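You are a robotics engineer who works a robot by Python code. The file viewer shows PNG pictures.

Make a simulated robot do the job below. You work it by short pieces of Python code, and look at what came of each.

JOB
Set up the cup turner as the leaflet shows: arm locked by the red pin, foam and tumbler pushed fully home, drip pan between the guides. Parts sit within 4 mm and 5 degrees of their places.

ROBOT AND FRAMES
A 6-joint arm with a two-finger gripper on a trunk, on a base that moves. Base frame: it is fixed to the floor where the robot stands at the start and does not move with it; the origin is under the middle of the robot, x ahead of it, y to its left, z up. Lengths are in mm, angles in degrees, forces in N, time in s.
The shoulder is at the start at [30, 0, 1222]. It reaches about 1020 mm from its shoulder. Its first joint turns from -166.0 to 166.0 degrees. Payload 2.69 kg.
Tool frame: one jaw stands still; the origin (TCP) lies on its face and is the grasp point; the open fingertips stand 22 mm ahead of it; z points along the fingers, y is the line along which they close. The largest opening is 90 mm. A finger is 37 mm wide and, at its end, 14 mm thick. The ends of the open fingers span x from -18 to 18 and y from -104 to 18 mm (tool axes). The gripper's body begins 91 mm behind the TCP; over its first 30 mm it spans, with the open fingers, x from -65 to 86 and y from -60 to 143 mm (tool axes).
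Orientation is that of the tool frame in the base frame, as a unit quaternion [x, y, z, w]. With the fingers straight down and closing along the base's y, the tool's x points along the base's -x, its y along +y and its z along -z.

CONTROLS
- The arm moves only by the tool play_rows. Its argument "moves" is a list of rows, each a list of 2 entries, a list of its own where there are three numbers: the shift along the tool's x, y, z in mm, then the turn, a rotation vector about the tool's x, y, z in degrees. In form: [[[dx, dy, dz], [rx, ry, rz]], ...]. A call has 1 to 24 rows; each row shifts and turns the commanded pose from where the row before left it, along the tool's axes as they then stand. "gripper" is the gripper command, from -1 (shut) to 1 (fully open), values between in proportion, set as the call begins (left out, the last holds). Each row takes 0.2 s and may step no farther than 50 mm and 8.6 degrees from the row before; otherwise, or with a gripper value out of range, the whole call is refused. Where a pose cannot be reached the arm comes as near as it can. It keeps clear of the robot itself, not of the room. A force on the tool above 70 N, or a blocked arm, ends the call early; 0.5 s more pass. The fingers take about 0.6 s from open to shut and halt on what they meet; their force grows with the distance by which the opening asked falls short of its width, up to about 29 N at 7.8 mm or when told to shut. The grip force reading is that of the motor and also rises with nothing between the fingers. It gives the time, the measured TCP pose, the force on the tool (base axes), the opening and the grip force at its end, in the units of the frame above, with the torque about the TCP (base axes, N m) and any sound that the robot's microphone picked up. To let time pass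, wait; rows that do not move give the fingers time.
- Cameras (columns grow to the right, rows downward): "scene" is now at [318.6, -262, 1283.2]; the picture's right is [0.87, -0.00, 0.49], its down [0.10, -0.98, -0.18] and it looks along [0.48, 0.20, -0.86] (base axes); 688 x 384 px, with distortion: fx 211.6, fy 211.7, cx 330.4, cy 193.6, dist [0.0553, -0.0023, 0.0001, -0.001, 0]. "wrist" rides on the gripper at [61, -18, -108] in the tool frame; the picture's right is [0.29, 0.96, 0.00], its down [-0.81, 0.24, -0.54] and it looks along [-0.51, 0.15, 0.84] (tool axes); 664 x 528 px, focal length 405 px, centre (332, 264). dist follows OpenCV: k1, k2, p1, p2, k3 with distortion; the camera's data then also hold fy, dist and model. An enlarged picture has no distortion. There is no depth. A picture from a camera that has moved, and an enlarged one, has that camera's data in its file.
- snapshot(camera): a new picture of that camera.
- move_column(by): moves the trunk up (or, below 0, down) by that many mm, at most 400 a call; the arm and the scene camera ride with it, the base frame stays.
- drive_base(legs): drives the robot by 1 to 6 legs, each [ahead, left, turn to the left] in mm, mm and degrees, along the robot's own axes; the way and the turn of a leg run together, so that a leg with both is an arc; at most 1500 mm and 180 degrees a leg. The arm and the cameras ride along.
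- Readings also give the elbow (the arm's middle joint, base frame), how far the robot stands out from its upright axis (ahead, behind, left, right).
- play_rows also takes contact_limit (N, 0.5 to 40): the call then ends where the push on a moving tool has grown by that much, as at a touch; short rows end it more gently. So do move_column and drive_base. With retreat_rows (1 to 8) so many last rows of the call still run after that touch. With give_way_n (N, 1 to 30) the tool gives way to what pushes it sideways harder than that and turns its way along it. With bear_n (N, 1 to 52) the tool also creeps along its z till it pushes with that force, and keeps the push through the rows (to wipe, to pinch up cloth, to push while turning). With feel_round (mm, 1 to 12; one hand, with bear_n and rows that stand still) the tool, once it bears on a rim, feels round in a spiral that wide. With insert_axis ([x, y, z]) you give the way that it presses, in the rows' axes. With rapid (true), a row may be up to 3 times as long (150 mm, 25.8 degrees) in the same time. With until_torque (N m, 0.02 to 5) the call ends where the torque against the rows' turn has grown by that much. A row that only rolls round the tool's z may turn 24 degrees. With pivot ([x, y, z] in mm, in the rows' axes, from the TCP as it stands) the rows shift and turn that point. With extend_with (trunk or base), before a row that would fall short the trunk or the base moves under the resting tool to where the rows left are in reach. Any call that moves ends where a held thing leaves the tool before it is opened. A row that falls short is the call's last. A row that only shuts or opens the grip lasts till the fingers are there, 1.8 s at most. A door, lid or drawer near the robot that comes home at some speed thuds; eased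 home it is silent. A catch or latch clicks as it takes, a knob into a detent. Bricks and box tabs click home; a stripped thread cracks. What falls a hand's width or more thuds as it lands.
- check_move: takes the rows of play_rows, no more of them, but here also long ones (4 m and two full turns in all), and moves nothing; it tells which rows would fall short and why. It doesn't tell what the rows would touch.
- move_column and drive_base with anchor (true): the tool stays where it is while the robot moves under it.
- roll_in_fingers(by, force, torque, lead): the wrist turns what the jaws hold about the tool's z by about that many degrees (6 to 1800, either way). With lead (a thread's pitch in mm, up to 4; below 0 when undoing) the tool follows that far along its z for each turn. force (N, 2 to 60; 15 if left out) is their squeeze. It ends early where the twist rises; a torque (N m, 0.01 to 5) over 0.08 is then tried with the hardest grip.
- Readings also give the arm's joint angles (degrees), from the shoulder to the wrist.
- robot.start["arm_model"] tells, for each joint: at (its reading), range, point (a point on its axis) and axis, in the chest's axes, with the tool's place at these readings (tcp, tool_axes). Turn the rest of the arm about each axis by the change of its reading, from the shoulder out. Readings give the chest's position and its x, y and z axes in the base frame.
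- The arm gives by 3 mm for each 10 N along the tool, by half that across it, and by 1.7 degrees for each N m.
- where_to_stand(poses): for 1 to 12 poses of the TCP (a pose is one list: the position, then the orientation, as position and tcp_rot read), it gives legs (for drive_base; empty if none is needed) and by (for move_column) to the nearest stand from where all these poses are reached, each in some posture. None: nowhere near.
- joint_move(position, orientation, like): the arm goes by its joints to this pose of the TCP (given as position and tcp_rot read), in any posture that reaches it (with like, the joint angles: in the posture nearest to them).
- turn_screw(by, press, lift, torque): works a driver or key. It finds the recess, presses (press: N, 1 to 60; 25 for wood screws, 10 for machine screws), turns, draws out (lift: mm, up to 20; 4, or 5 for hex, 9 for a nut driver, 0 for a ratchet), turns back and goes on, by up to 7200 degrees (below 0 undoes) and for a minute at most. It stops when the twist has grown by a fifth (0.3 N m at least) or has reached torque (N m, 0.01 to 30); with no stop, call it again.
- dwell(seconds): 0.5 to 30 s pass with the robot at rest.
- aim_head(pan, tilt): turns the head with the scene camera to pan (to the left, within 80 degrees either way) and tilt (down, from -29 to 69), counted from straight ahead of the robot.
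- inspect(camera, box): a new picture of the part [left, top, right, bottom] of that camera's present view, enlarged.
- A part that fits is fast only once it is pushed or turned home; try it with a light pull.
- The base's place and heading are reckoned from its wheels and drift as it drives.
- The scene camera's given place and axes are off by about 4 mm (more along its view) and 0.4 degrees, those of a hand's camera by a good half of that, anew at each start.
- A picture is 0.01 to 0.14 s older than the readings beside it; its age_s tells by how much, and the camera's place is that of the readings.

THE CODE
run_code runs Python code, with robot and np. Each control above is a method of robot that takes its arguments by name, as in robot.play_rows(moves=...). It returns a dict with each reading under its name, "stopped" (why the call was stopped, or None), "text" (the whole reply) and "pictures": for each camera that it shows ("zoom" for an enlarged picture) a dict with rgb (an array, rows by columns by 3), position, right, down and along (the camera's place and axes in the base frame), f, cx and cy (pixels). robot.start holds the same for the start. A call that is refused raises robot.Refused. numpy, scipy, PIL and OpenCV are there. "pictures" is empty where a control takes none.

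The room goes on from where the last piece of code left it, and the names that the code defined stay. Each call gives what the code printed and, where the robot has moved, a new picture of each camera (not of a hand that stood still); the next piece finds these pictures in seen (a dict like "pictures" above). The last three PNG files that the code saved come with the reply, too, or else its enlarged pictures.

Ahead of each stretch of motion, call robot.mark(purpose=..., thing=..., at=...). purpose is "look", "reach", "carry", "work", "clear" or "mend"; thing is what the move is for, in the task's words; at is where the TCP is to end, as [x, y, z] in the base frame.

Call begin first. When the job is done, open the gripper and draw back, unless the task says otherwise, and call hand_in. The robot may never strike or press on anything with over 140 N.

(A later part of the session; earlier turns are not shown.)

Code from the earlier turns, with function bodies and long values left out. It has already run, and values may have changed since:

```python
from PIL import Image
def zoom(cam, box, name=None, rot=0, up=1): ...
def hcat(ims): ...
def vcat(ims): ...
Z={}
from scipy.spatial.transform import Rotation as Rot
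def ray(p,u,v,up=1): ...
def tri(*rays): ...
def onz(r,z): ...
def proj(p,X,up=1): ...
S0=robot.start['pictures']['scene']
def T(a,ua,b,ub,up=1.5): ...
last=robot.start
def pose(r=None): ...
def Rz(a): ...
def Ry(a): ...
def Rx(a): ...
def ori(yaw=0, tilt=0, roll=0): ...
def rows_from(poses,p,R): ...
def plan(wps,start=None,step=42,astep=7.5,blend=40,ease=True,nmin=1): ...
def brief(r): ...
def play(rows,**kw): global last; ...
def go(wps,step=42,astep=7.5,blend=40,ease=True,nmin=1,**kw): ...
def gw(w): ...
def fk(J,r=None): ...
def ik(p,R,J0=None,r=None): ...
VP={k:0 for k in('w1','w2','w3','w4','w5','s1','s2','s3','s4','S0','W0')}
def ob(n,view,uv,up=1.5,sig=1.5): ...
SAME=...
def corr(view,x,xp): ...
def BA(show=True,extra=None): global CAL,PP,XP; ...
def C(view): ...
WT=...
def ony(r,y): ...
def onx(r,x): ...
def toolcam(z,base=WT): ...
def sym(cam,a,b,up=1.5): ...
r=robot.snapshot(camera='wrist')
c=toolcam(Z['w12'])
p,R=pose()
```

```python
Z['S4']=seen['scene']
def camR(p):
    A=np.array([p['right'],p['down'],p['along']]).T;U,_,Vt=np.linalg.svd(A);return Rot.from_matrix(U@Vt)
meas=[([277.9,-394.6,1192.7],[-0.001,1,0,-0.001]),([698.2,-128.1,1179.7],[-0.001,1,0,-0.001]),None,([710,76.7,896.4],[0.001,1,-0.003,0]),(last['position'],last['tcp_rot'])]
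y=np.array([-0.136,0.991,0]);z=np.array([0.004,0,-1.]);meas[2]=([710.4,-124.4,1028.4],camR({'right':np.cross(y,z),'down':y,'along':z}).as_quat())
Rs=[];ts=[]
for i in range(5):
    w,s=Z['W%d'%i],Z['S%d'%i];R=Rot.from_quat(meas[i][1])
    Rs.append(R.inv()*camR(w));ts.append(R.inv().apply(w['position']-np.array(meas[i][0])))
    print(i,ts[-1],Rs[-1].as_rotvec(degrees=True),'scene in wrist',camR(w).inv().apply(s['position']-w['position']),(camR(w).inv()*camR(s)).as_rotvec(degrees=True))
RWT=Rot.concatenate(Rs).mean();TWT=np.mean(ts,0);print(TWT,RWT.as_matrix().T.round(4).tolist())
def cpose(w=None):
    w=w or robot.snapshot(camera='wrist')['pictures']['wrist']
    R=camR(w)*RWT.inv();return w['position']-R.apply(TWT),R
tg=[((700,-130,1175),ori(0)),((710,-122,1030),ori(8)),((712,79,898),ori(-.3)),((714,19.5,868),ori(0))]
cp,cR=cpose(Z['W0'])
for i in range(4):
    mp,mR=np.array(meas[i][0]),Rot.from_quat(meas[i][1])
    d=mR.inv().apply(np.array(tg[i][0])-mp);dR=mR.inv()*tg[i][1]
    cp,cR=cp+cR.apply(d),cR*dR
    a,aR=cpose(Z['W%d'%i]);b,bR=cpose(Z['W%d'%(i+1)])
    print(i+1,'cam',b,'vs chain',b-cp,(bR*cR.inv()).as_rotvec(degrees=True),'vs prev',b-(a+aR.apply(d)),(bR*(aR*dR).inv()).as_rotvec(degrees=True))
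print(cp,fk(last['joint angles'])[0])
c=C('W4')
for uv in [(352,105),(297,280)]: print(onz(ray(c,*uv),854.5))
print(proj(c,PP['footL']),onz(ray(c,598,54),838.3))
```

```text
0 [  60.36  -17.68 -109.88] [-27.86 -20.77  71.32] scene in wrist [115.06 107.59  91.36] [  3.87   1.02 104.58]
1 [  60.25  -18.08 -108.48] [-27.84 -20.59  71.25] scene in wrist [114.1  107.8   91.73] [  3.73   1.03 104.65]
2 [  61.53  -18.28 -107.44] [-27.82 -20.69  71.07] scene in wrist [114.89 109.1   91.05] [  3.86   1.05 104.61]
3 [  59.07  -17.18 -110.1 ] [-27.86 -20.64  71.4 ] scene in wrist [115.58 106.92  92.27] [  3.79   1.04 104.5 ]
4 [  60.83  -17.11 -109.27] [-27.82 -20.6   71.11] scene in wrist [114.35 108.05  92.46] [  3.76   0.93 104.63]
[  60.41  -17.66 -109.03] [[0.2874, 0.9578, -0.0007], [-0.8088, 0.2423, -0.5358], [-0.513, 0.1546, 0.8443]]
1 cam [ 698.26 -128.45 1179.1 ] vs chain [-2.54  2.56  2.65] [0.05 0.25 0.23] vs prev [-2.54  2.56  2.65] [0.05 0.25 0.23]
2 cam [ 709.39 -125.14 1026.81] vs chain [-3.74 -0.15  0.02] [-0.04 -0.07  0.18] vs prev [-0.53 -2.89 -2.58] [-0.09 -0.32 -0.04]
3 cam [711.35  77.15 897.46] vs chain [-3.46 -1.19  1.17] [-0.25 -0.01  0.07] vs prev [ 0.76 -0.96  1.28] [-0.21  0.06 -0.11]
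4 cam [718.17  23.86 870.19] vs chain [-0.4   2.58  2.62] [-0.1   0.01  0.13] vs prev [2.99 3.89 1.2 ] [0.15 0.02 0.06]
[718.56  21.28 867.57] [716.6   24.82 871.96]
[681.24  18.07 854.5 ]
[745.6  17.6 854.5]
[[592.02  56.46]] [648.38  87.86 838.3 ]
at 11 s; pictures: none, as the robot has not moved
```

```python
RST=Rot.concatenate([Rot.from_quat(meas[i][1]).inv()*camR(Z['S%d'%i]) for i in range(5)]).mean()
TST=np.mean([Rot.from_quat(meas[i][1]).inv().apply(Z['S%d'%i]['position']-np.array(meas[i][0])) for i in range(5)],0)
WT.update(position=TWT,right=RWT.apply([1,0,0]),down=RWT.apply([0,1,0]),along=RWT.apply([0,0,1]))
ST=dict(S0);ST.update(position=TST,right=RST.apply([1,0,0]),down=RST.apply([0,1,0]),along=RST.apply([0,0,1]))
def fuse(w,s,p,R):
    Rm=Rot.concatenate([R,camR(w)*RWT.inv(),camR(s)*RST.inv()]).mean()
    return (p+w['position']-Rm.apply(TWT)+s['position']-Rm.apply(TST))/3,Rm
POSE={i:fuse(Z['W%d'%i],Z['S%d'%i],np.array(meas[i][0]),Rot.from_quat(meas[i][1])) for i in range(5)}
def rawpose(r=None):
    r=r or last
    return np.array(r['position'],float),Rot.from_quat(r['tcp_rot'])
_pc={}
def pose(r=None):
    if r is not None: return rawpose(r)
    if _pc.get('id') is not last:
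        w=robot.snapshot(camera='wrist')['pictures']['wrist'];s=robot.snapshot(camera='scene')['pictures']['scene']
        _pc.update(id=last,v=fuse(w,s,*rawpose()))
    return _pc['v']
def fixview(v):
    p,R=POSE[VP[v]];T_,R_=(TST,RST) if v[0] in 'sS' else (TWT,RWT)
    q=dict(Z[v]);q['position']=p+R.apply(T_);q['right'],q['down'],q['along']=(R*R_).as_matrix().T;Z[v]=q
VP.update(W4=4,S4=4)
for v in VP: fixview(v)
def rel(d,n=1,rot=(0,0,0)):
    p,R=pose();return [[(R.inv().apply(np.array(d,float))/n).tolist(),(R.inv().apply(np.array(rot,float))/n).tolist()] for _ in range(n)]
ZERO=[[0,0,0],[0,0,0]]
play(rel((-1.5,-3,-5),2)+rel((0,0,-11),11)+rel((0,0,1.2),1),contact_limit=3,retreat_rows=1)
print(pose()[0])
```

```text
t 13.4 stop None | p [715.7  19.9 863.7] z [0.0, 0.004, -1.0] y [0.004, 1.0, 0.004] | F [-0.1, -0.1, 0.6] M [-0.01, -0.01, -0.05] w 17.2 g 0.0 | J [-1.6, 67.2, 0.0, 68.0, 0.3, 44.6, 1.6]
[715.79  19.82 863.54]
at 13 s; pictures: scene, wrist
```

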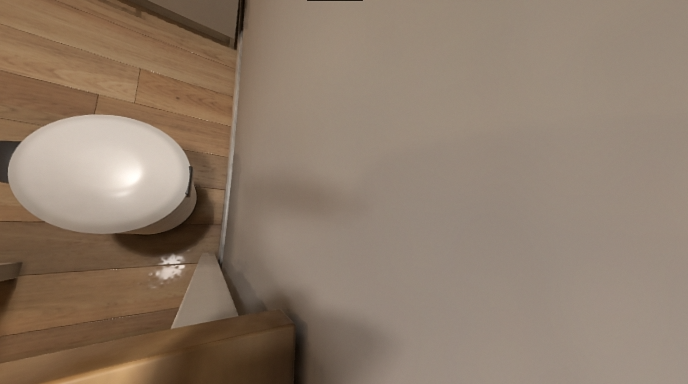

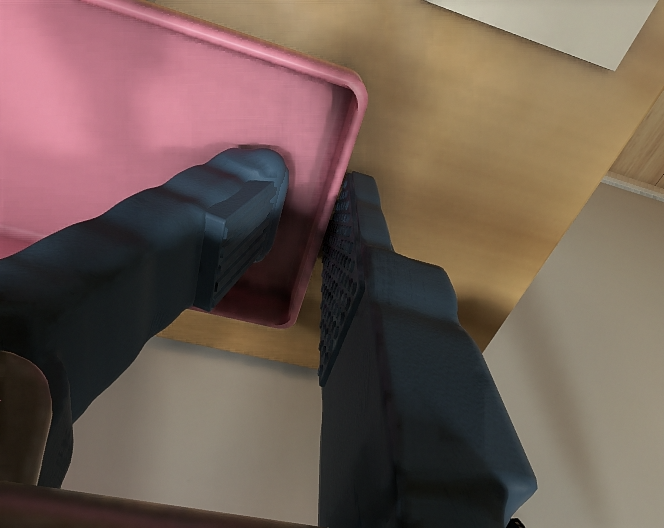

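```python
print(last['text']); print([k for k in last])
```

```text
clock: 13.4
position: [715.7, 19.9, 863.7]
tcp_rot: [0.002, 1.0, 0.002, 0.0]
wrist_force: [-0.1, -0.1, 0.6]
moment: [-0.01, -0.01, -0.05]
gripper_width: 17.2
grasp_force: 0.0
joint angles: [-1.6, 67.2, 0.0, 68.0, 0.3, 44.6, 1.6]
elbow: [418.3, 11.1, 1342.2]
joints allow a turn about the tool's z of: [170.0, -170.0]
a touch in row 8; it went on from row 14
trunk travel left (down, up): [-291.0, 249.0]
robot x, y, heading: [0.8, 3.1, -0.1]
stands out: [794.0, 270.0, 270.0, 270.0]
chest position: [4.7, -0.4, 1221.7]
chest axes: [[1.0, 0.0, -0.0042], [0.0, 1.0, -0.0001], [0.0042, 0.0001, 1.0]]
head pan, tilt: [-29.2, -11.6]
['stopped', 'text', 'clock', 'position', 'tcp_rot', 'wrist_force', 'moment', 'gripper_width', 'grasp_force', 'joint angles', 'elbow', "joints allow a turn about the tool's z of", 'a touch in row 8; it went on from row 14', 'trunk travel left (down, up)', 'robot x, y, heading', 'stands out', 'chest position', 'chest axes', 'head pan, tilt', 'pictures']
at 13 s; pictures: none, as the robot has not moved
```

```python
KNOWN={'stopped','text','clock','position','tcp_rot','wrist_force','moment','gripper_width','grasp_force','joint angles','elbow',"joints allow a turn about the tool's z of",'trunk travel left (down, up)','robot x, y, heading','stands out','chest position','chest axes','head pan, tilt','pictures','arm_model'}
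def brief(r):
    p,R=rawpose(r)
    print('t',r['clock'],'stop',r['stopped'],'| p',p,'z',R.apply([0,0,1]).round(3).tolist(),'y',R.apply([0,1,0]).round(3).tolist(),'| F',r['wrist_force'],'M',r['moment'],'w',r['gripper_width'],'g',r['grasp_force'],'| J',r['joint angles'],'chestz',r['chest position'][2],{k:r[k] for k in r if k not in KNOWN})
play([ZERO],gripper=-1)
robot.mark(purpose='carry',thing='drip pan',at=[359,-417,872])
p,R=pose()
go([((714,19,915),R)],step=18)
```

```text
t 14.1 stop None | p [715.2  18.7 865.9] z [0.0, 0.004, -1.0] y [0.004, 1.0, 0.004] | F [-0.4, -0.5, 6.4] M [-0.03, -0.01, -0.02] w 0.2 g 20.1 | J [-1.5, 67.0, 0.0, 67.9, 0.3, 44.9, 1.6] chestz 1222.6 {'mean force': [0.15, -0.13, 2.73]}
t 15.4 stop None | p [714.4  17.7 911. ] z [-0.002, 0.004, -1.0] y [0.004, 1.0, 0.004] | F [-0.5, -0.8, -0.2] M [-0.01, -0.02, -0.01] w 0.2 g 19.9 | J [-1.5, 62.2, 0.0, 70.2, 0.3, 47.4, 1.5] chestz 1221.9 {}
at 15 s; pictures: scene, wrist
```

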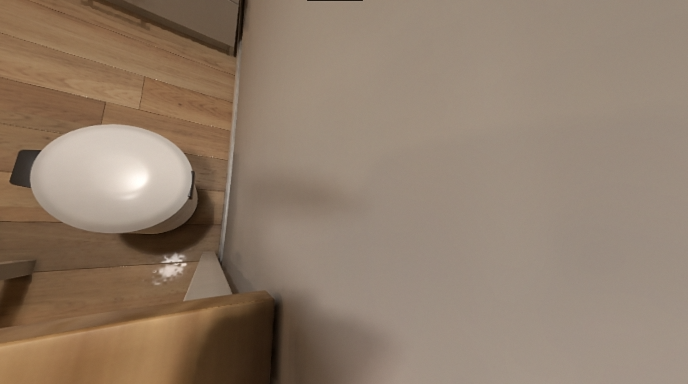

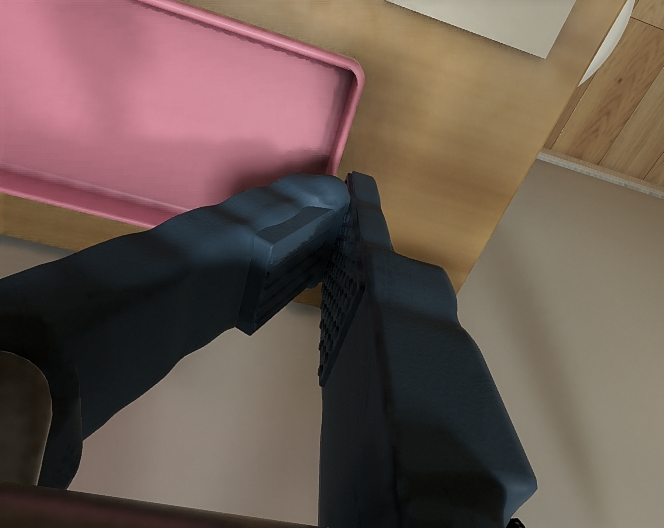

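```python
def tcam(z,which='w'):
    Z['%s_tmp'%which]=toolcam(z,WT if which=='w' else ST)
    if 'dist' not in z: Z['%s_tmp'%which].pop('dist',None);Z['%s_tmp'%which].pop('fy',None)
    return corr('%s_tmp'%which,CAL,np.zeros(6))
Z['w14'],_=zoom('wrist',[0,0,400,318],'a.png',up=1.5)
Z['w15'],_=zoom('wrist',[260,130,420,320],'b.png',up=1.5)
def gam(n,g=.55):
    im=Image.open(n);Image.fromarray((255*(np.array(im)/255.)**g).astype('uint8')).save(n)
gam('b.png')
```

```text
at 15 s; pictures: a.png, b.png
```

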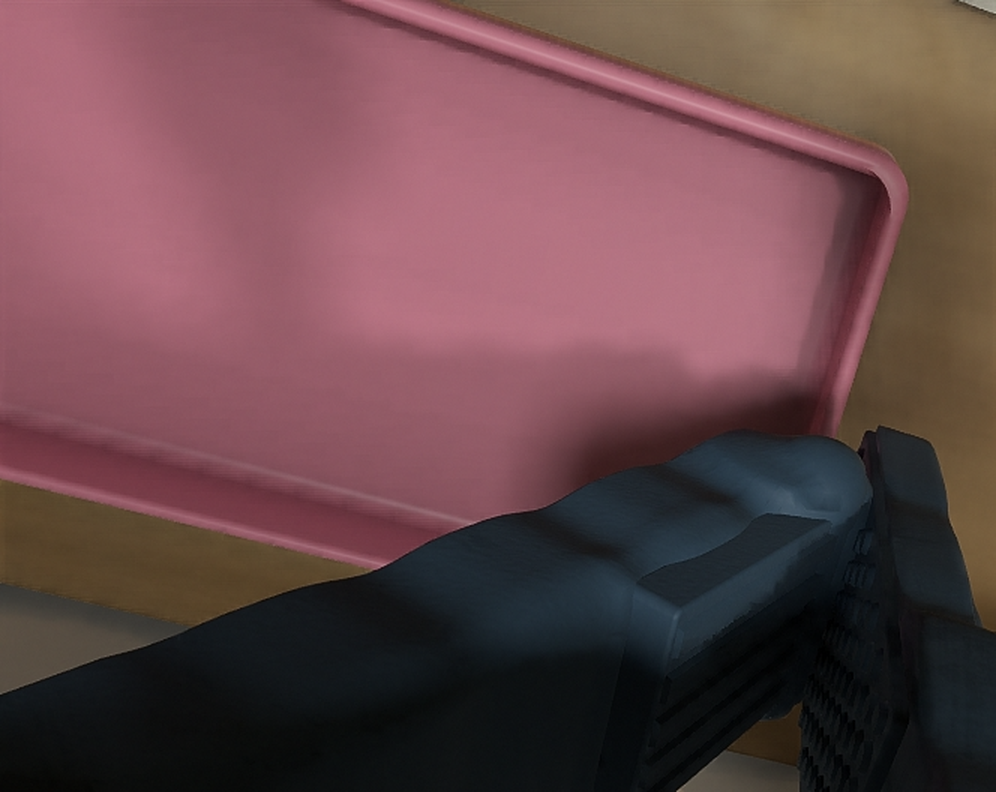

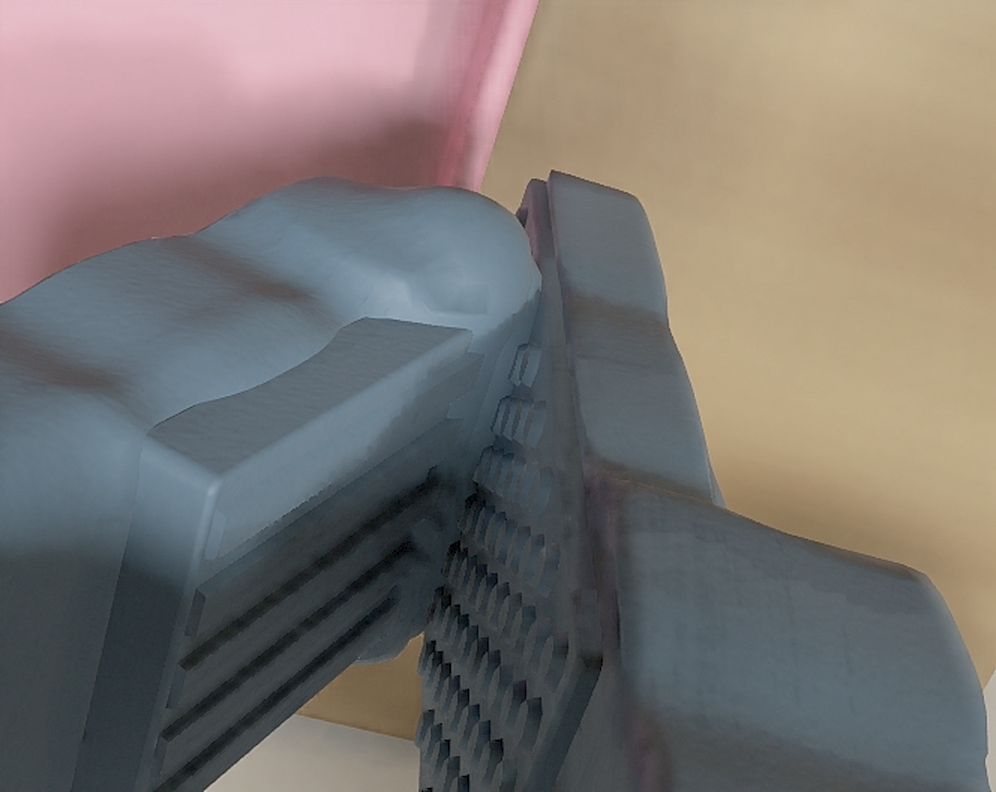

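```python
POSE[5]=pose();VP.update(w14=5,w15=5);fixview('w14');fixview('w15')
ob('footL','W4',(598,54),1,.8)
Z['W5']=seen['wrist'];VP['W5']=5;fixview('W5');ob('footL','W5',(545,58),1,.8)
ob('tabS3','W5',(545,134),1,1);ob('tabS4','W5',(470,271),1,1);SAME[8][1].extend(['tabS3','tabS4']);SAME[12][1].extend(['tabS3','tabS4'])
BA(['pan','tabS','foot','guide','plate_n'],extra=lambda X:[(X['tabE3'][2]-838.5)/1.5])
c=C('w14')
for n,uv in [('end out',(906,205)),('end out',(840,435)),('rim-x',(380,5)),('rim-x',(860,160)),('+x out',(0,480)),('+x out',(375,570))]: print(n,onz(ray(c,*uv,1.5),855.5))
c=tcam(Z['w15']);print('closed tip',sym(c,(540,280),(425,635)),'pad front',sym(c,(472,332),(398,610)))
c=tcam(Z['W5']);print('closed pad back',sym(c,(272,243),(250,334),1))
c=tcam(Z['W4']);print('17 pad back',sym(c,(226,221),(209,311),1))
c=tcam(Z['w9']);print('30 pad back',sym(c,(290,268),(262,517)),'fix front',sym(c,(712,175),(641,385)))
for v,uvs in [('w15',[(540,280),(530,235),(510,207),(470,190),(420,188)]),('w12',[(872,520),(860,478),(830,455),(790,448)]),('w9',[(435,120),(420,85),(395,68),(365,65)])]:
    print(v,[onx(ray(tcam(Z[v]),*uv,1.5),15).round(1).tolist()[1:] for uv in uvs])
```

```text
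cost 18.49678140941529 cal [-1.72 -2.1  -5.96 -0.4  -0.14 -0.27 -0.89  0.73  1.33 -0.18 -0.    0.08] sd [1.54 1.66 1.72 0.14 0.13 0.12 1.44 1.39 1.77 0.1  0.09 0.1 ]
poses {0: [0.04, -0.05, 0.13, -0.01, -0.01, -0.01], 1: [-0.03, -0.07, -0.21, -0.01, 0.0, -0.03], 2: [0.04, 0.17, 0.18, 0.02, -0.0, 0.04], 3: [-0.12, -0.01, -0.07, -0.0, 0.01, -0.0], 4: [0.14, -0.11, -0.08, -0.01, -0.01, -0.0], 5: [-0.07, 0.08, 0.06, 0.01, 0.0, 0.0]}
outliers []
footL [648.79  86.64 840.66] [1.7 1.5 1.7]
footR [ 648.46 -332.11  839.63] [2.4 1.8 2.1]
guide_fl [ 568.08 -362.67  857.26] [2.1 1.7 2. ]
guide_fr [ 567.56 -469.55  857.23] [2.1 1.8 2. ]
guide_nl_in [ 357.01 -368.96  857.27] [1.8 1.7 2. ]
guide_nr_out [ 356.5  -468.51  857.31] [1.8 1.8 2. ]
panA [669.77  72.44 857.55] [1.7 1.6 1.8]
panB [754.8   73.07 857.55] [1.7 1.6 1.8]
panC [ 754.03 -121.67  857.66] [1.7 1.6 1.8]
panD [ 668.44 -121.54  857.59] [1.7 1.6 1.8]
plate_nl [ 347.09 -356.06  847.9 ] [1.8 1.7 1.9]
plate_nr [ 346.59 -474.21  847.84] [1.8 1.8 1.9]
tabS1 [636.05 106.73 838.2 ] [1.7 1.5 1.4]
tabS2 [694.17 106.83 838.21] [1.7 1.5 1.4]
tabS3 [675.2  104.98 838.01] [1.7 1.7 1.4]
tabS4 [750.34 106.16 838.16] [1.8 1.7 1.4]
end out [675.72  18.98 855.5 ]
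end out [712.83  19.88 855.5 ]
rim-x [672.18 -57.88 855.5 ]
rim-x [671.87  10.54 855.5 ]
+x out [ 761.36 -116.87  855.5 ]
+x out [761.16 -54.   855.5 ]
closed tip (array([15.58,  0.41,  0.85]), array([-15.58,   0.99,   0.75])) pad front (array([11.81, -3.4 , -2.2 ]), array([-11.8 ,  -2.16,  -2.38]))
closed pad back (array([ 13.66, -18.05, -32.01]), array([-13.66, -17.83, -32.01]))
17 pad back (array([ 13.41, -29.02, -27.21]), array([-13.41, -29.31, -27.25]))
30 pad back (array([ 13.37, -36.72, -25.07]), array([-13.37, -36.44, -25.01])) fix front (array([15.44,  0.65, 20.48]), array([-15.44,   0.51,  20.5 ]))
w15 [[0.7, 2.3], [0.2, 10.4], [-1.2, 15.0], [-4.4, 16.2], [-8.4, 13.6]]
w12 [[-18.3, 8.3], [-20.6, 19.3], [-24.4, 23.8], [-28.6, 22.3]]
w9 [[-31.9, 13.6], [-35.5, 23.7], [-39.2, 27.2], [-42.3, 25.2]]
at 15 s; pictures: none, as the robot has not moved
```

```python
robot.mark(purpose='mend',thing='drip pan',at=[714,114,854])
go([((714,27,890),ori(0)),((714,28,866),ori(0))],blend=8,step=14,gripper=gw(22))
print(pose()[0])
```

```text
t 16.8 stop None | p [713.7  28.8 868.3] z [-0.004, 0.002, -1.0] y [0.004, 1.0, 0.002] | F [0.6, -0.3, -0.7] M [0.0, -0.02, 0.0] w 21.8 g 0.0 | J [-2.3, 66.5, 0.0, 68.7, 0.3, 44.6, 2.4] chestz 1222.0 {}
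[713.31  28.72 867.56]
at 17 s; pictures: scene, wrist
```

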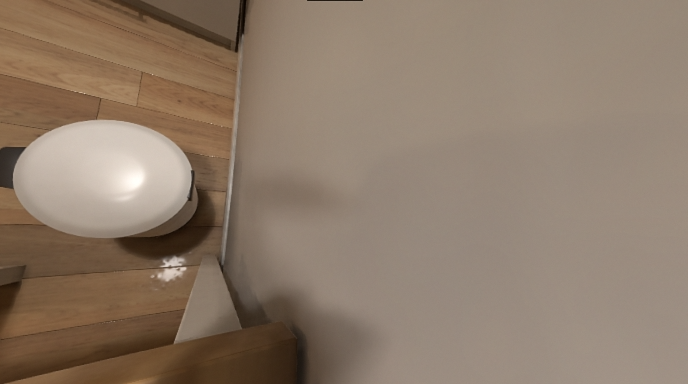

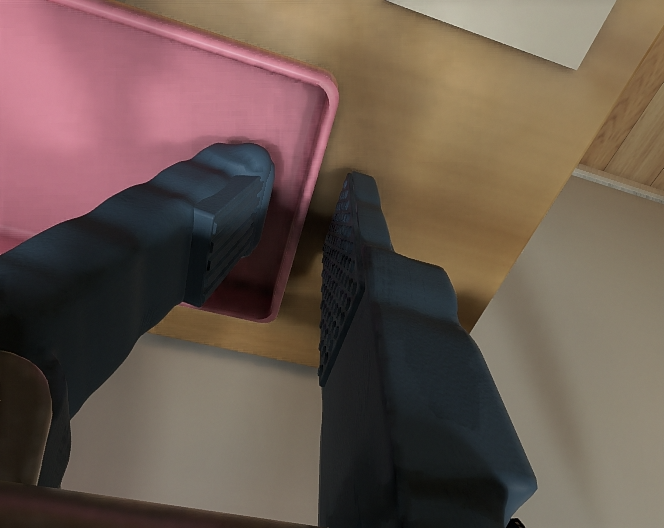

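```python
p,R=pose()
go([((714.5,36,862.8),R),((715,114,862.8),R)],blend=3,step=11)
print(pose()[0])
```

```text
t 19.2 stop None | p [714.4 115.  861.8] z [-0.004, 0.002, -1.0] y [0.004, 1.0, 0.002] | F [-0.6, 0.8, 0.3] M [0.01, 0.0, 0.03] w 21.8 g 0.0 | J [-9.5, 68.5, 0.0, 65.4, 0.2, 46.0, 9.5] chestz 1222.0 {}
[713.85 115.2  861.63]
at 19 s; pictures: scene, wrist
```

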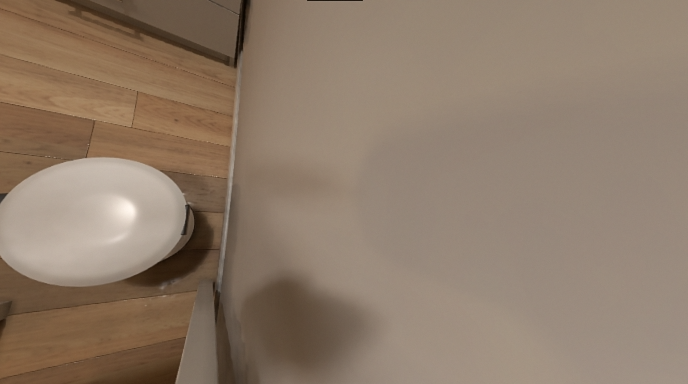

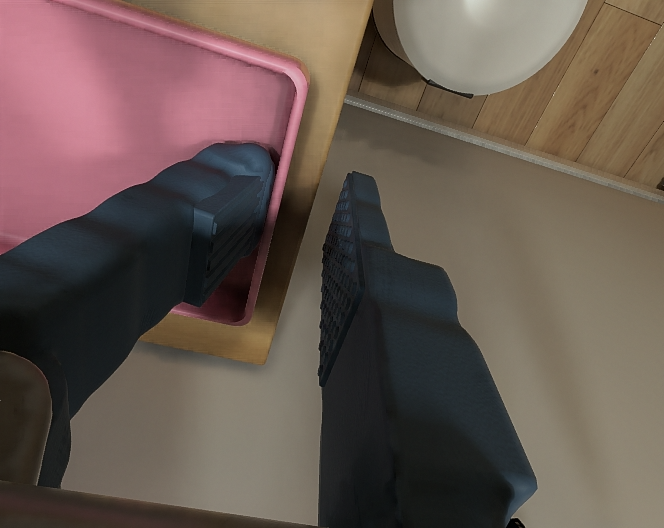

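```python
play(rel((0.5,-1.5,-5),3)+rel((0,0,-11),11),gripper=gw(9),contact_limit=2.5)
print(pose()[0])
Z['w16'],_=zoom('wrist',[220,60,460,340],'b.png',up=1.5);gam('b.png')
```

```text
t 20.9 stop stopped in row 6: the force on the tool changed by as much as was asked; the commanded pose now lies on the row's line, as far along as the tool got | p [713.9 113.1 857.5] z [-0.004, 0.002, -1.0] y [0.004, 1.0, 0.002] | F [0.3, -0.9, 0.8] M [0.01, 0.02, 0.03] w 9.9 g 0.1 | J [-9.3, 69.1, 0.0, 64.9, 0.2, 46.0, 9.4] chestz 1221.9 {'stopped in row 6': "the force on the tool changed by as much as was asked; the commanded pose now lies on the row's line, as far along as the tool got"}
clock: 20.9
position: [713.9, 113.1, 857.5]
tcp_rot: [0.002, 1.0, 0.001, -0.002]
wrist_force: [0.3, -0.9, 0.8]
moment: [0.01, 0.02, 0.03]
gripper_width: 9.9
grasp_force: 0.1
joint angles: [-9.3, 69.1, 0.0, 64.9, 0.2, 46.0, 9.4]
elbow: [417.0, 66.7, 1329.1]
joints allow a turn about the tool's z of: [160.0, -180.0]
trunk travel left (down, up): [-291.0, 249.0]
robot x, y, heading: [0.8, 3.1, -0.1]
stands out: [794.0, 270.0, 270.0, 270.0]
chest position: [4.2, 1.2, 1221.9]
chest axes: [[1.0, 0.0, -0.0043], [0.0, 1.0, -0.0006], [0.0043, 0.0006, 1.0]]
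head pan, tilt: [-29.2, -11.6]
stopped in row 6: the force on the tool changed by as much as was asked; the commanded pose now lies on the row's line, as far along as the tool got
[714.61 113.37 857.29]
at 21 s; pictures: scene, wrist, b.png
```

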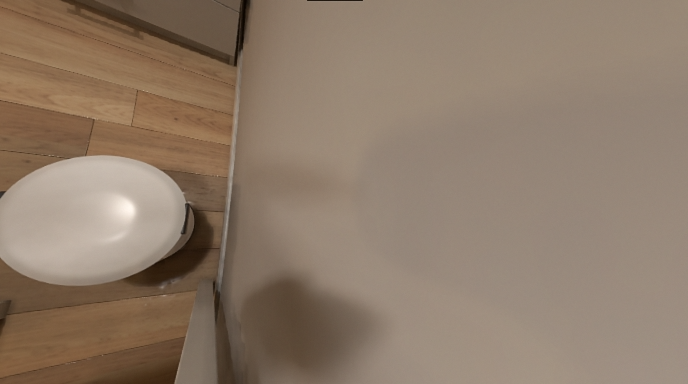

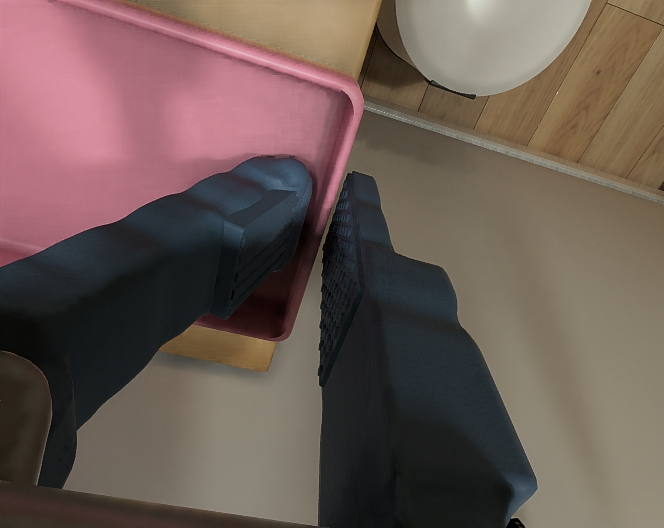

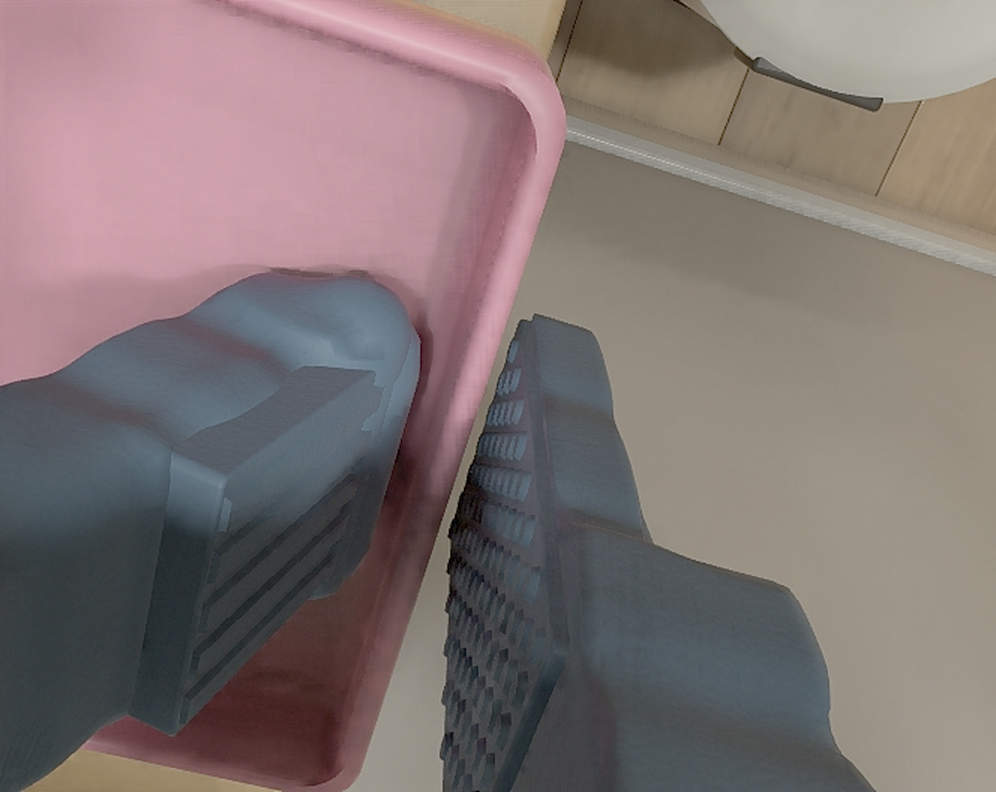

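```python
def play(rows,**kw):
    global last
    for i in range(0,len(rows),24):
        last=robot.play_rows(moves=rows[i:i+24],**kw);brief(last)
        if last['stopped']: break
    return last
play(rel((0,-0.5,-3.8),2),gripper=gw(5))
play([ZERO],gripper=-1)
Z['w16'],_=zoom('wrist',[220,60,460,340],'b.png',up=1.5);gam('b.png')
Z['W6']=robot.snapshot(camera='wrist')['pictures']['wrist'];POSE[6]=pose();print(POSE[6][0])
```

```text
t 21.9 stop None | p [713.6 112.2 854.7] z [0.006, -0.002, -1.0] y [0.004, 1.0, -0.002] | F [0.6, -0.2, 1.3] M [-0.02, -0.02, 0.04] w 3.7 g 0.1 | J [-9.3, 69.1, 0.0, 65.3, -0.1, 45.1, 9.6] chestz 1222.0 {}
t 22.5 stop None | p [713.7 111.9 854.3] z [0.004, -0.0, -1.0] y [0.004, 1.0, 0.0] | F [-1.2, -0.2, 2.9] M [0.12, 0.04, 0.03] w 2.8 g 25.6 | J [-9.2, 69.2, 0.0, 65.2, 0.0, 45.2, 9.5] chestz 1222.0 {'mean force': [-0.48, 0.66, 2.47]}
[714.23 111.67 854.01]
at 23 s; pictures: scene, wrist, b.png
```

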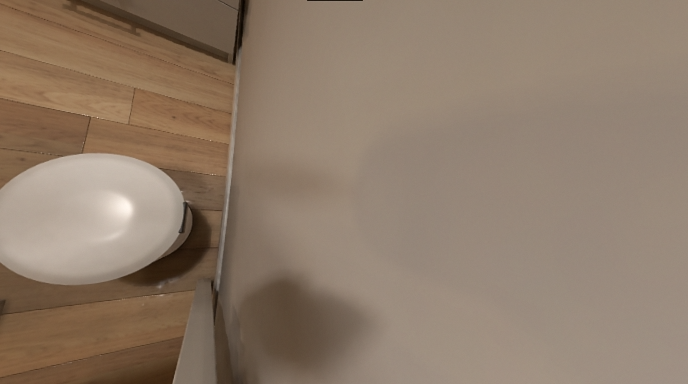

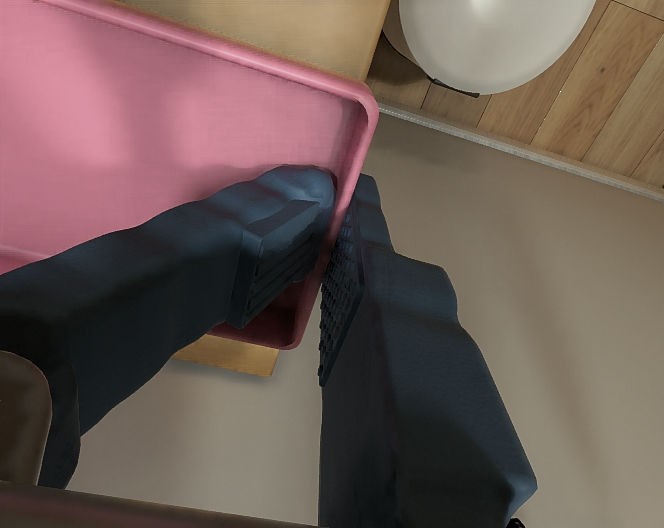

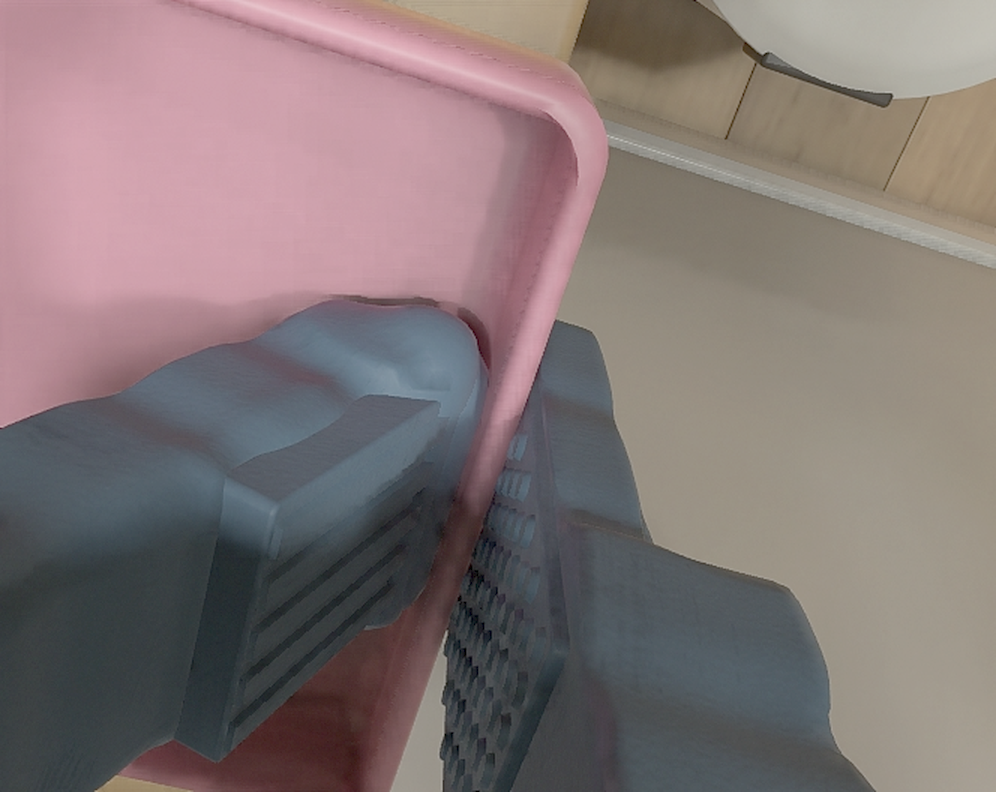

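```python
robot.mark(purpose='carry',thing='drip pan',at=[343,-416,865])
p,R=pose()
go([((713,115,905),R)],step=16)
a=Z['W6']['rgb'];b=robot.snapshot(camera='wrist')['pictures']['wrist']['rgb']
Image.fromarray(((a.astype(int)+b)//2).astype('uint8')).resize((996,792)).save('a.png')
```

```text
t 23.9 stop None | p [713.3 117.  905.6] z [0.004, 0.002, -1.0] y [0.002, 1.0, 0.002] | F [-0.2, -0.2, -1.5] M [0.1, -0.02, -0.01] w 2.8 g 26.3 | J [-9.7, 63.6, 0.0, 68.1, 0.0, 47.9, 9.9] chestz 1222.0 {}
at 24 s; pictures: scene, wrist, a.png
```

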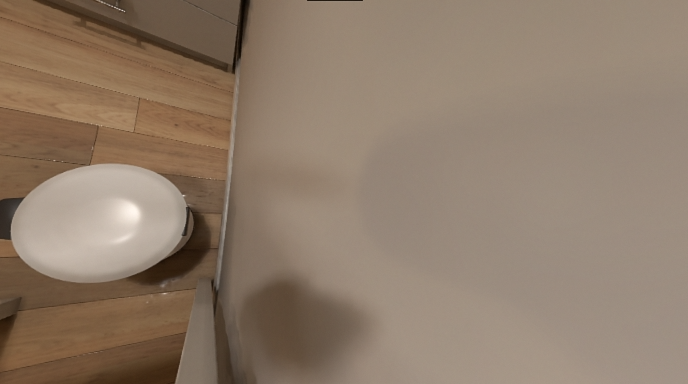

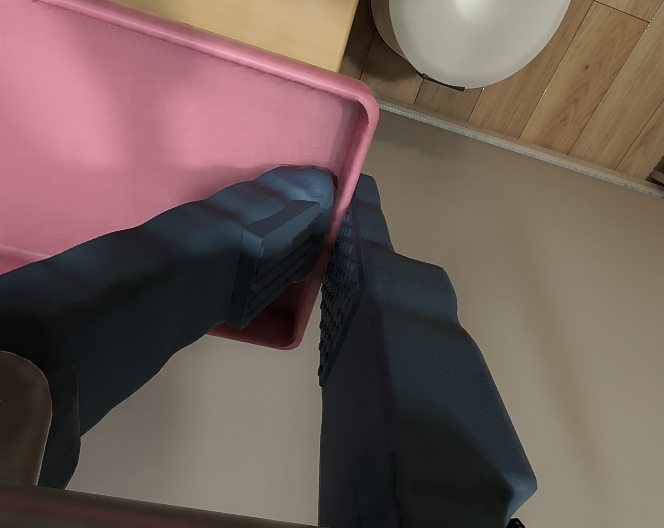

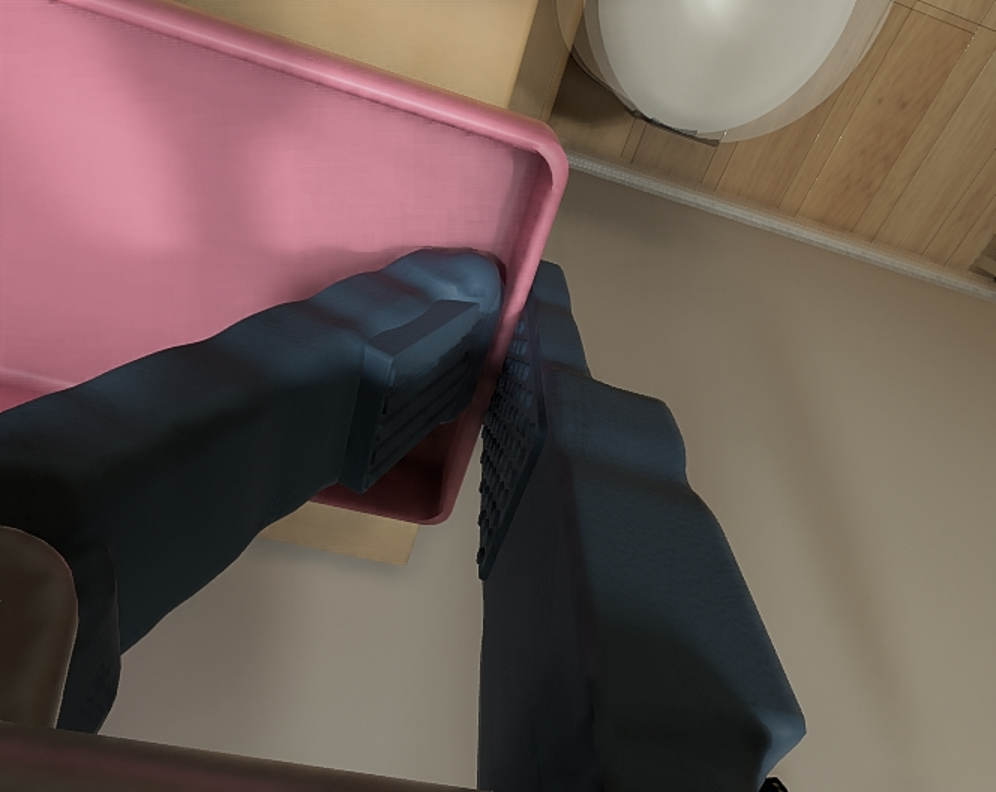

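```python
def boxpts(lo,hi,n=4):
    g=[np.linspace(a,b,n) for a,b in zip(lo,hi)];return np.array(np.meshgrid(*g)).reshape(3,-1).T
def handpts(w):
    H={}
    H['fix']=np.r_[boxpts((-18,0,-30),(18,16,22)),boxpts((-24,0,-91),(24,40,-30))]
    a=np.radians(np.interp(w,[0,30,90],[0,18,54]));c=np.array([-49,-84.])
    prof=np.array([(0,3),(-6,12),(-15,8),(-18,-32),(-30,-8),(-45,-30),(-60,-55),(-66,-84),(-30,-65)],float)-c
    prof=prof@np.array([[np.cos(a),np.sin(a)],[-np.sin(a),np.cos(a)]])+c
    H['mov']=np.array([(x,y,z) for x in(-18,0,18) for y,z in prof])
    H['body']=boxpts((-55,-62,-175),(55,60,-91),5)
    H['wcam']=RWT.apply(boxpts((-22,-22,-28),(22,22,0)))+TWT
    H['scam']=np.r_[RST.apply(boxpts((-45,-13,-26),(45,13,0))),]+TST
    H['sbr']=boxpts((-45,60,-140),(0,130,-105))
    return H
def dbox(X,lo,hi):
    q=np.maximum(np.array(lo)-X,X-np.array(hi));return np.linalg.norm(np.maximum(q,0),axis=1)+np.minimum(q.max(1),0)
def dcyl(X,cx,cy,r,z1):
    q=np.stack([np.hypot(X[:,0]-cx,X[:,1]-cy)-r,X[:,2]-z1],1);return np.linalg.norm(np.maximum(q,0),axis=1)+np.minimum(q.max(1),0)
LB=onz(ray(C('s2'),730,498,1.5),841);print('leaf bottom',LB,PP['leafTR'])
def dleaf(X):
    a=np.array([LB[0],0,841]);b=np.array([605.5,0,1103]);L=np.linalg.norm(b-a);u=(b-a)/L;n=np.array([-u[2],0,u[0]])
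    return dbox(np.stack([(X-a)@u,X[:,1],(X-a)@n],1),(0,-333,-3),(L,88,0))
ENV={'leaf':dleaf,'wall':lambda X:802-X[:,0],'table':lambda X:dbox(X,(278,-492,800),(798,107,838.5)),'plate':lambda X:dbox(X,(347,-476,838),(771,-356,848)),
 'motor':lambda X:dbox(X,(689,-455,838),(762,-378,968)),'socket':lambda X:dbox(X,(647,-431,911),(690,-403,939)),
 'tumbler':lambda X:dcyl(X,345,-25,38,1015),'foam':lambda X:dcyl(X,726,-274,36,912),'board':lambda X:dbox(X,(293,-292,838),(392,-151,858)),'posts':lambda X:np.minimum(dbox(X,(342,-285,838),(385,-272,886)),dbox(X,(342,-172,838),(385,-158,886)))}
def clearance(poses,w,held=None,skip=(),thr=30,J0=None):
    H=handpts(w)
    if held is not None: H['held']=held
    best={};J=np.array(J0 if J0 is not None else last['joint angles'],float);Js=[]
    for i,(p,R) in enumerate(poses):
        J,e=ik(np.array(p,float),R,J);pt=fk(J)[2];Js.append(np.r_[J,e])
        parts={k:(R.apply(v)+p,0) for k,v in H.items()}
        parts['fore']=(np.linspace(pt[4],pt[5],15),45);parts['wrist']=(np.linspace(pt[5],pt[6],4),50)
        for k,(X,r) in parts.items():
            for n,f in ENV.items():
                if n in skip or (k,n) in skip: continue
                d=f(X).min()-r
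                if d<best.get((k,n),(1e9,))[0]: best[(k,n)]=(round(float(d),1),i)
    print(sorted([(v,k) for k,v in best.items() if v[0]<thr]))
    Js=np.array(Js);print('Jmin',Js.min(0),'\nJmax',Js.max(0),'\nJend',Js[-1])
    return Js
for z in (980,1000,1020): print(z,[onz(ray(C('s4'),*uv,1.5),z).round(0).tolist() for uv in[(465,68),(545,324),(364,160),(641,225)]],onz(ray(C('w4'),815,630,1.5),z))
PAN=boxpts((-47,-200,-4),(45,0,16),6)
wps=[((712,138,1010),ori(0)),((708,125,1165),ori(0)),((500,-130,1165),ori(42)),((350,-420,1110),ori(88)),((342,-416,895),ori(90))]
poses,rows=plan(wps,blend=[40,55,100,80],step=44)
print(len(rows));clearance(plan(wps,blend=[40,55,100,80],step=12)[0],3,PAN)
```

```text
leaf bottom [ 455.07 -332.22  841.  ] [ 605.53 -331.71 1102.7 ]
980 [[330.0, 4.0, 980.0], [359.0, -75.0, 980.0], [306.0, -39.0, 980.0], [387.0, -30.0, 980.0]] [378.14 -56.01 980.  ]
1000 [[329.0, -13.0, 1000.0], [356.0, -87.0, 1000.0], [306.0, -53.0, 1000.0], [382.0, -45.0, 1000.0]] [ 368.26  -78.18 1000.  ]
1020 [[328.0, -31.0, 1020.0], [353.0, -99.0, 1020.0], [307.0, -68.0, 1020.0], [377.0, -60.0, 1020.0]] [ 358.39 -100.35 1020.  ]
28
[((7.5, 0), ('scam', 'wall')), ((10.9, 68), ('held', 'leaf')), ((16.6, 6), ('wcam', 'leaf')), ((25.5, 96), ('fix', 'plate'))]
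Jmin [ -11.01   17.82    0.     64.74    0.13   24.12 -143.99    0.  ] 
Jmax [ 53.53  63.69   0.   111.81   0.51  69.33  10.95   0.  ] 
Jend [  53.53   49.07    0.    106.83    0.51   24.12 -143.99    0.  ]
at 24 s; pictures: none, as the robot has not moved
```

```python
ENV['tumbler']=lambda X:dcyl(X,345,-46,39,1000)
wps=[((712,138,1010),ori(0)),((708,125,1165),ori(0)),((500,-140,1168),ori(38)),((350,-432,1120),ori(78)),((342,-418,960),ori(90)),((342,-416,895),ori(90))]
bl=[40,55,100,80,30]
clearance(plan(wps,blend=bl,step=12)[0],3,PAN)
poses,rows=plan(wps,blend=bl,step=46);print(len(rows))
robot.mark(purpose='carry',thing='drip pan',at=[342,-416,865])
play(rows);print(pose()[0])
```

```text
[((7.5, 0), ('scam', 'wall')), ((16.6, 6), ('wcam', 'leaf')), ((25.5, 97), ('fix', 'plate'))]
Jmin [ -11.01   17.99    0.     64.74    0.13   24.12 -144.01    0.  ] 
Jmax [ 53.82  63.68   0.   110.49   0.51  69.37  10.95   0.  ] 
Jend [  53.53   49.07    0.    106.83    0.51   24.12 -143.99    0.  ]
27
t 30.0 stop None | p [ 345.3 -423.   990. ] z [-0.003, 0.0, -1.0] y [-0.999, 0.04, 0.003] | F [0.7, -0.3, -1.5] M [0.0, 0.12, -0.02] w 2.8 g 25.7 | J [53.2, 38.1, 0.0, 107.8, -0.2, 34.1, -140.8] chestz 1222.4 {}
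t 31.1 stop None | p [ 344.9 -416.3  893.8] z [-0.001, 0.004, -1.0] y [-1.0, -0.004, 0.001] | F [-0.8, 0.0, -0.4] M [0.0, 0.09, 0.0] w 2.8 g 26.2 | J [53.0, 48.6, 0.0, 107.2, 0.1, 24.3, -143.3] chestz 1222.4 {}
[ 344.61 -416.16  894.42]
at 31 s; pictures: scene, wrist
```

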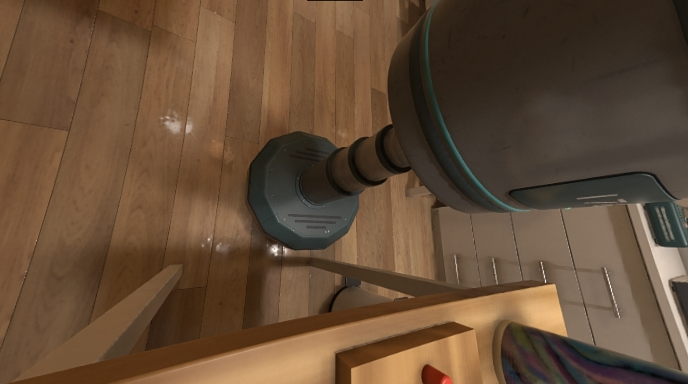

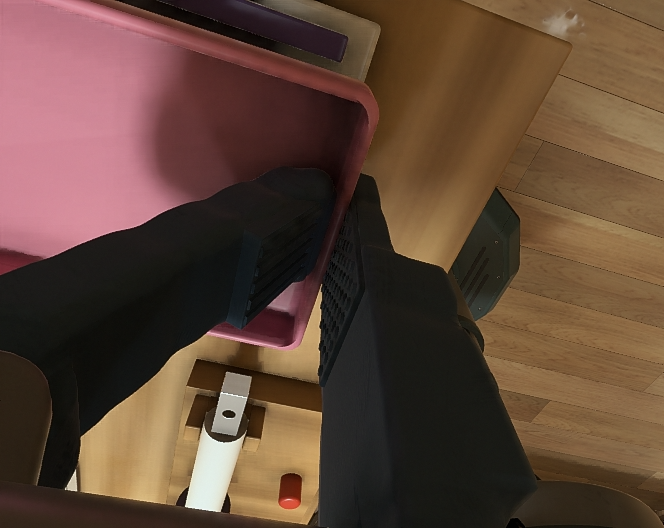

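```python
NP=[6]
def newpose():
    NP[0]+=1;POSE[NP[0]]=pose();return NP[0]
def shot(name,cam,box,fn=None,g=None,up=1.5):
    if box is None: Z[name]=robot.snapshot(camera=cam)['pictures'][cam]
    else:
        Z[name],_=zoom(cam,box,fn,up=up)
        if g: gam(fn,g)
    VP[name]=NP[0];fixview(name)
newpose()
shot('W7','wrist',None);shot('S7','scene',None)
shot('w17','wrist',[130,0,400,215],'a.png',.6)
shot('w18','wrist',[165,350,335,520],'b.png')
shot('s7','scene',[320,270,580,384],'c.png',.7)
```

```text
at 31 s; pictures: a.png, b.png, c.png
```

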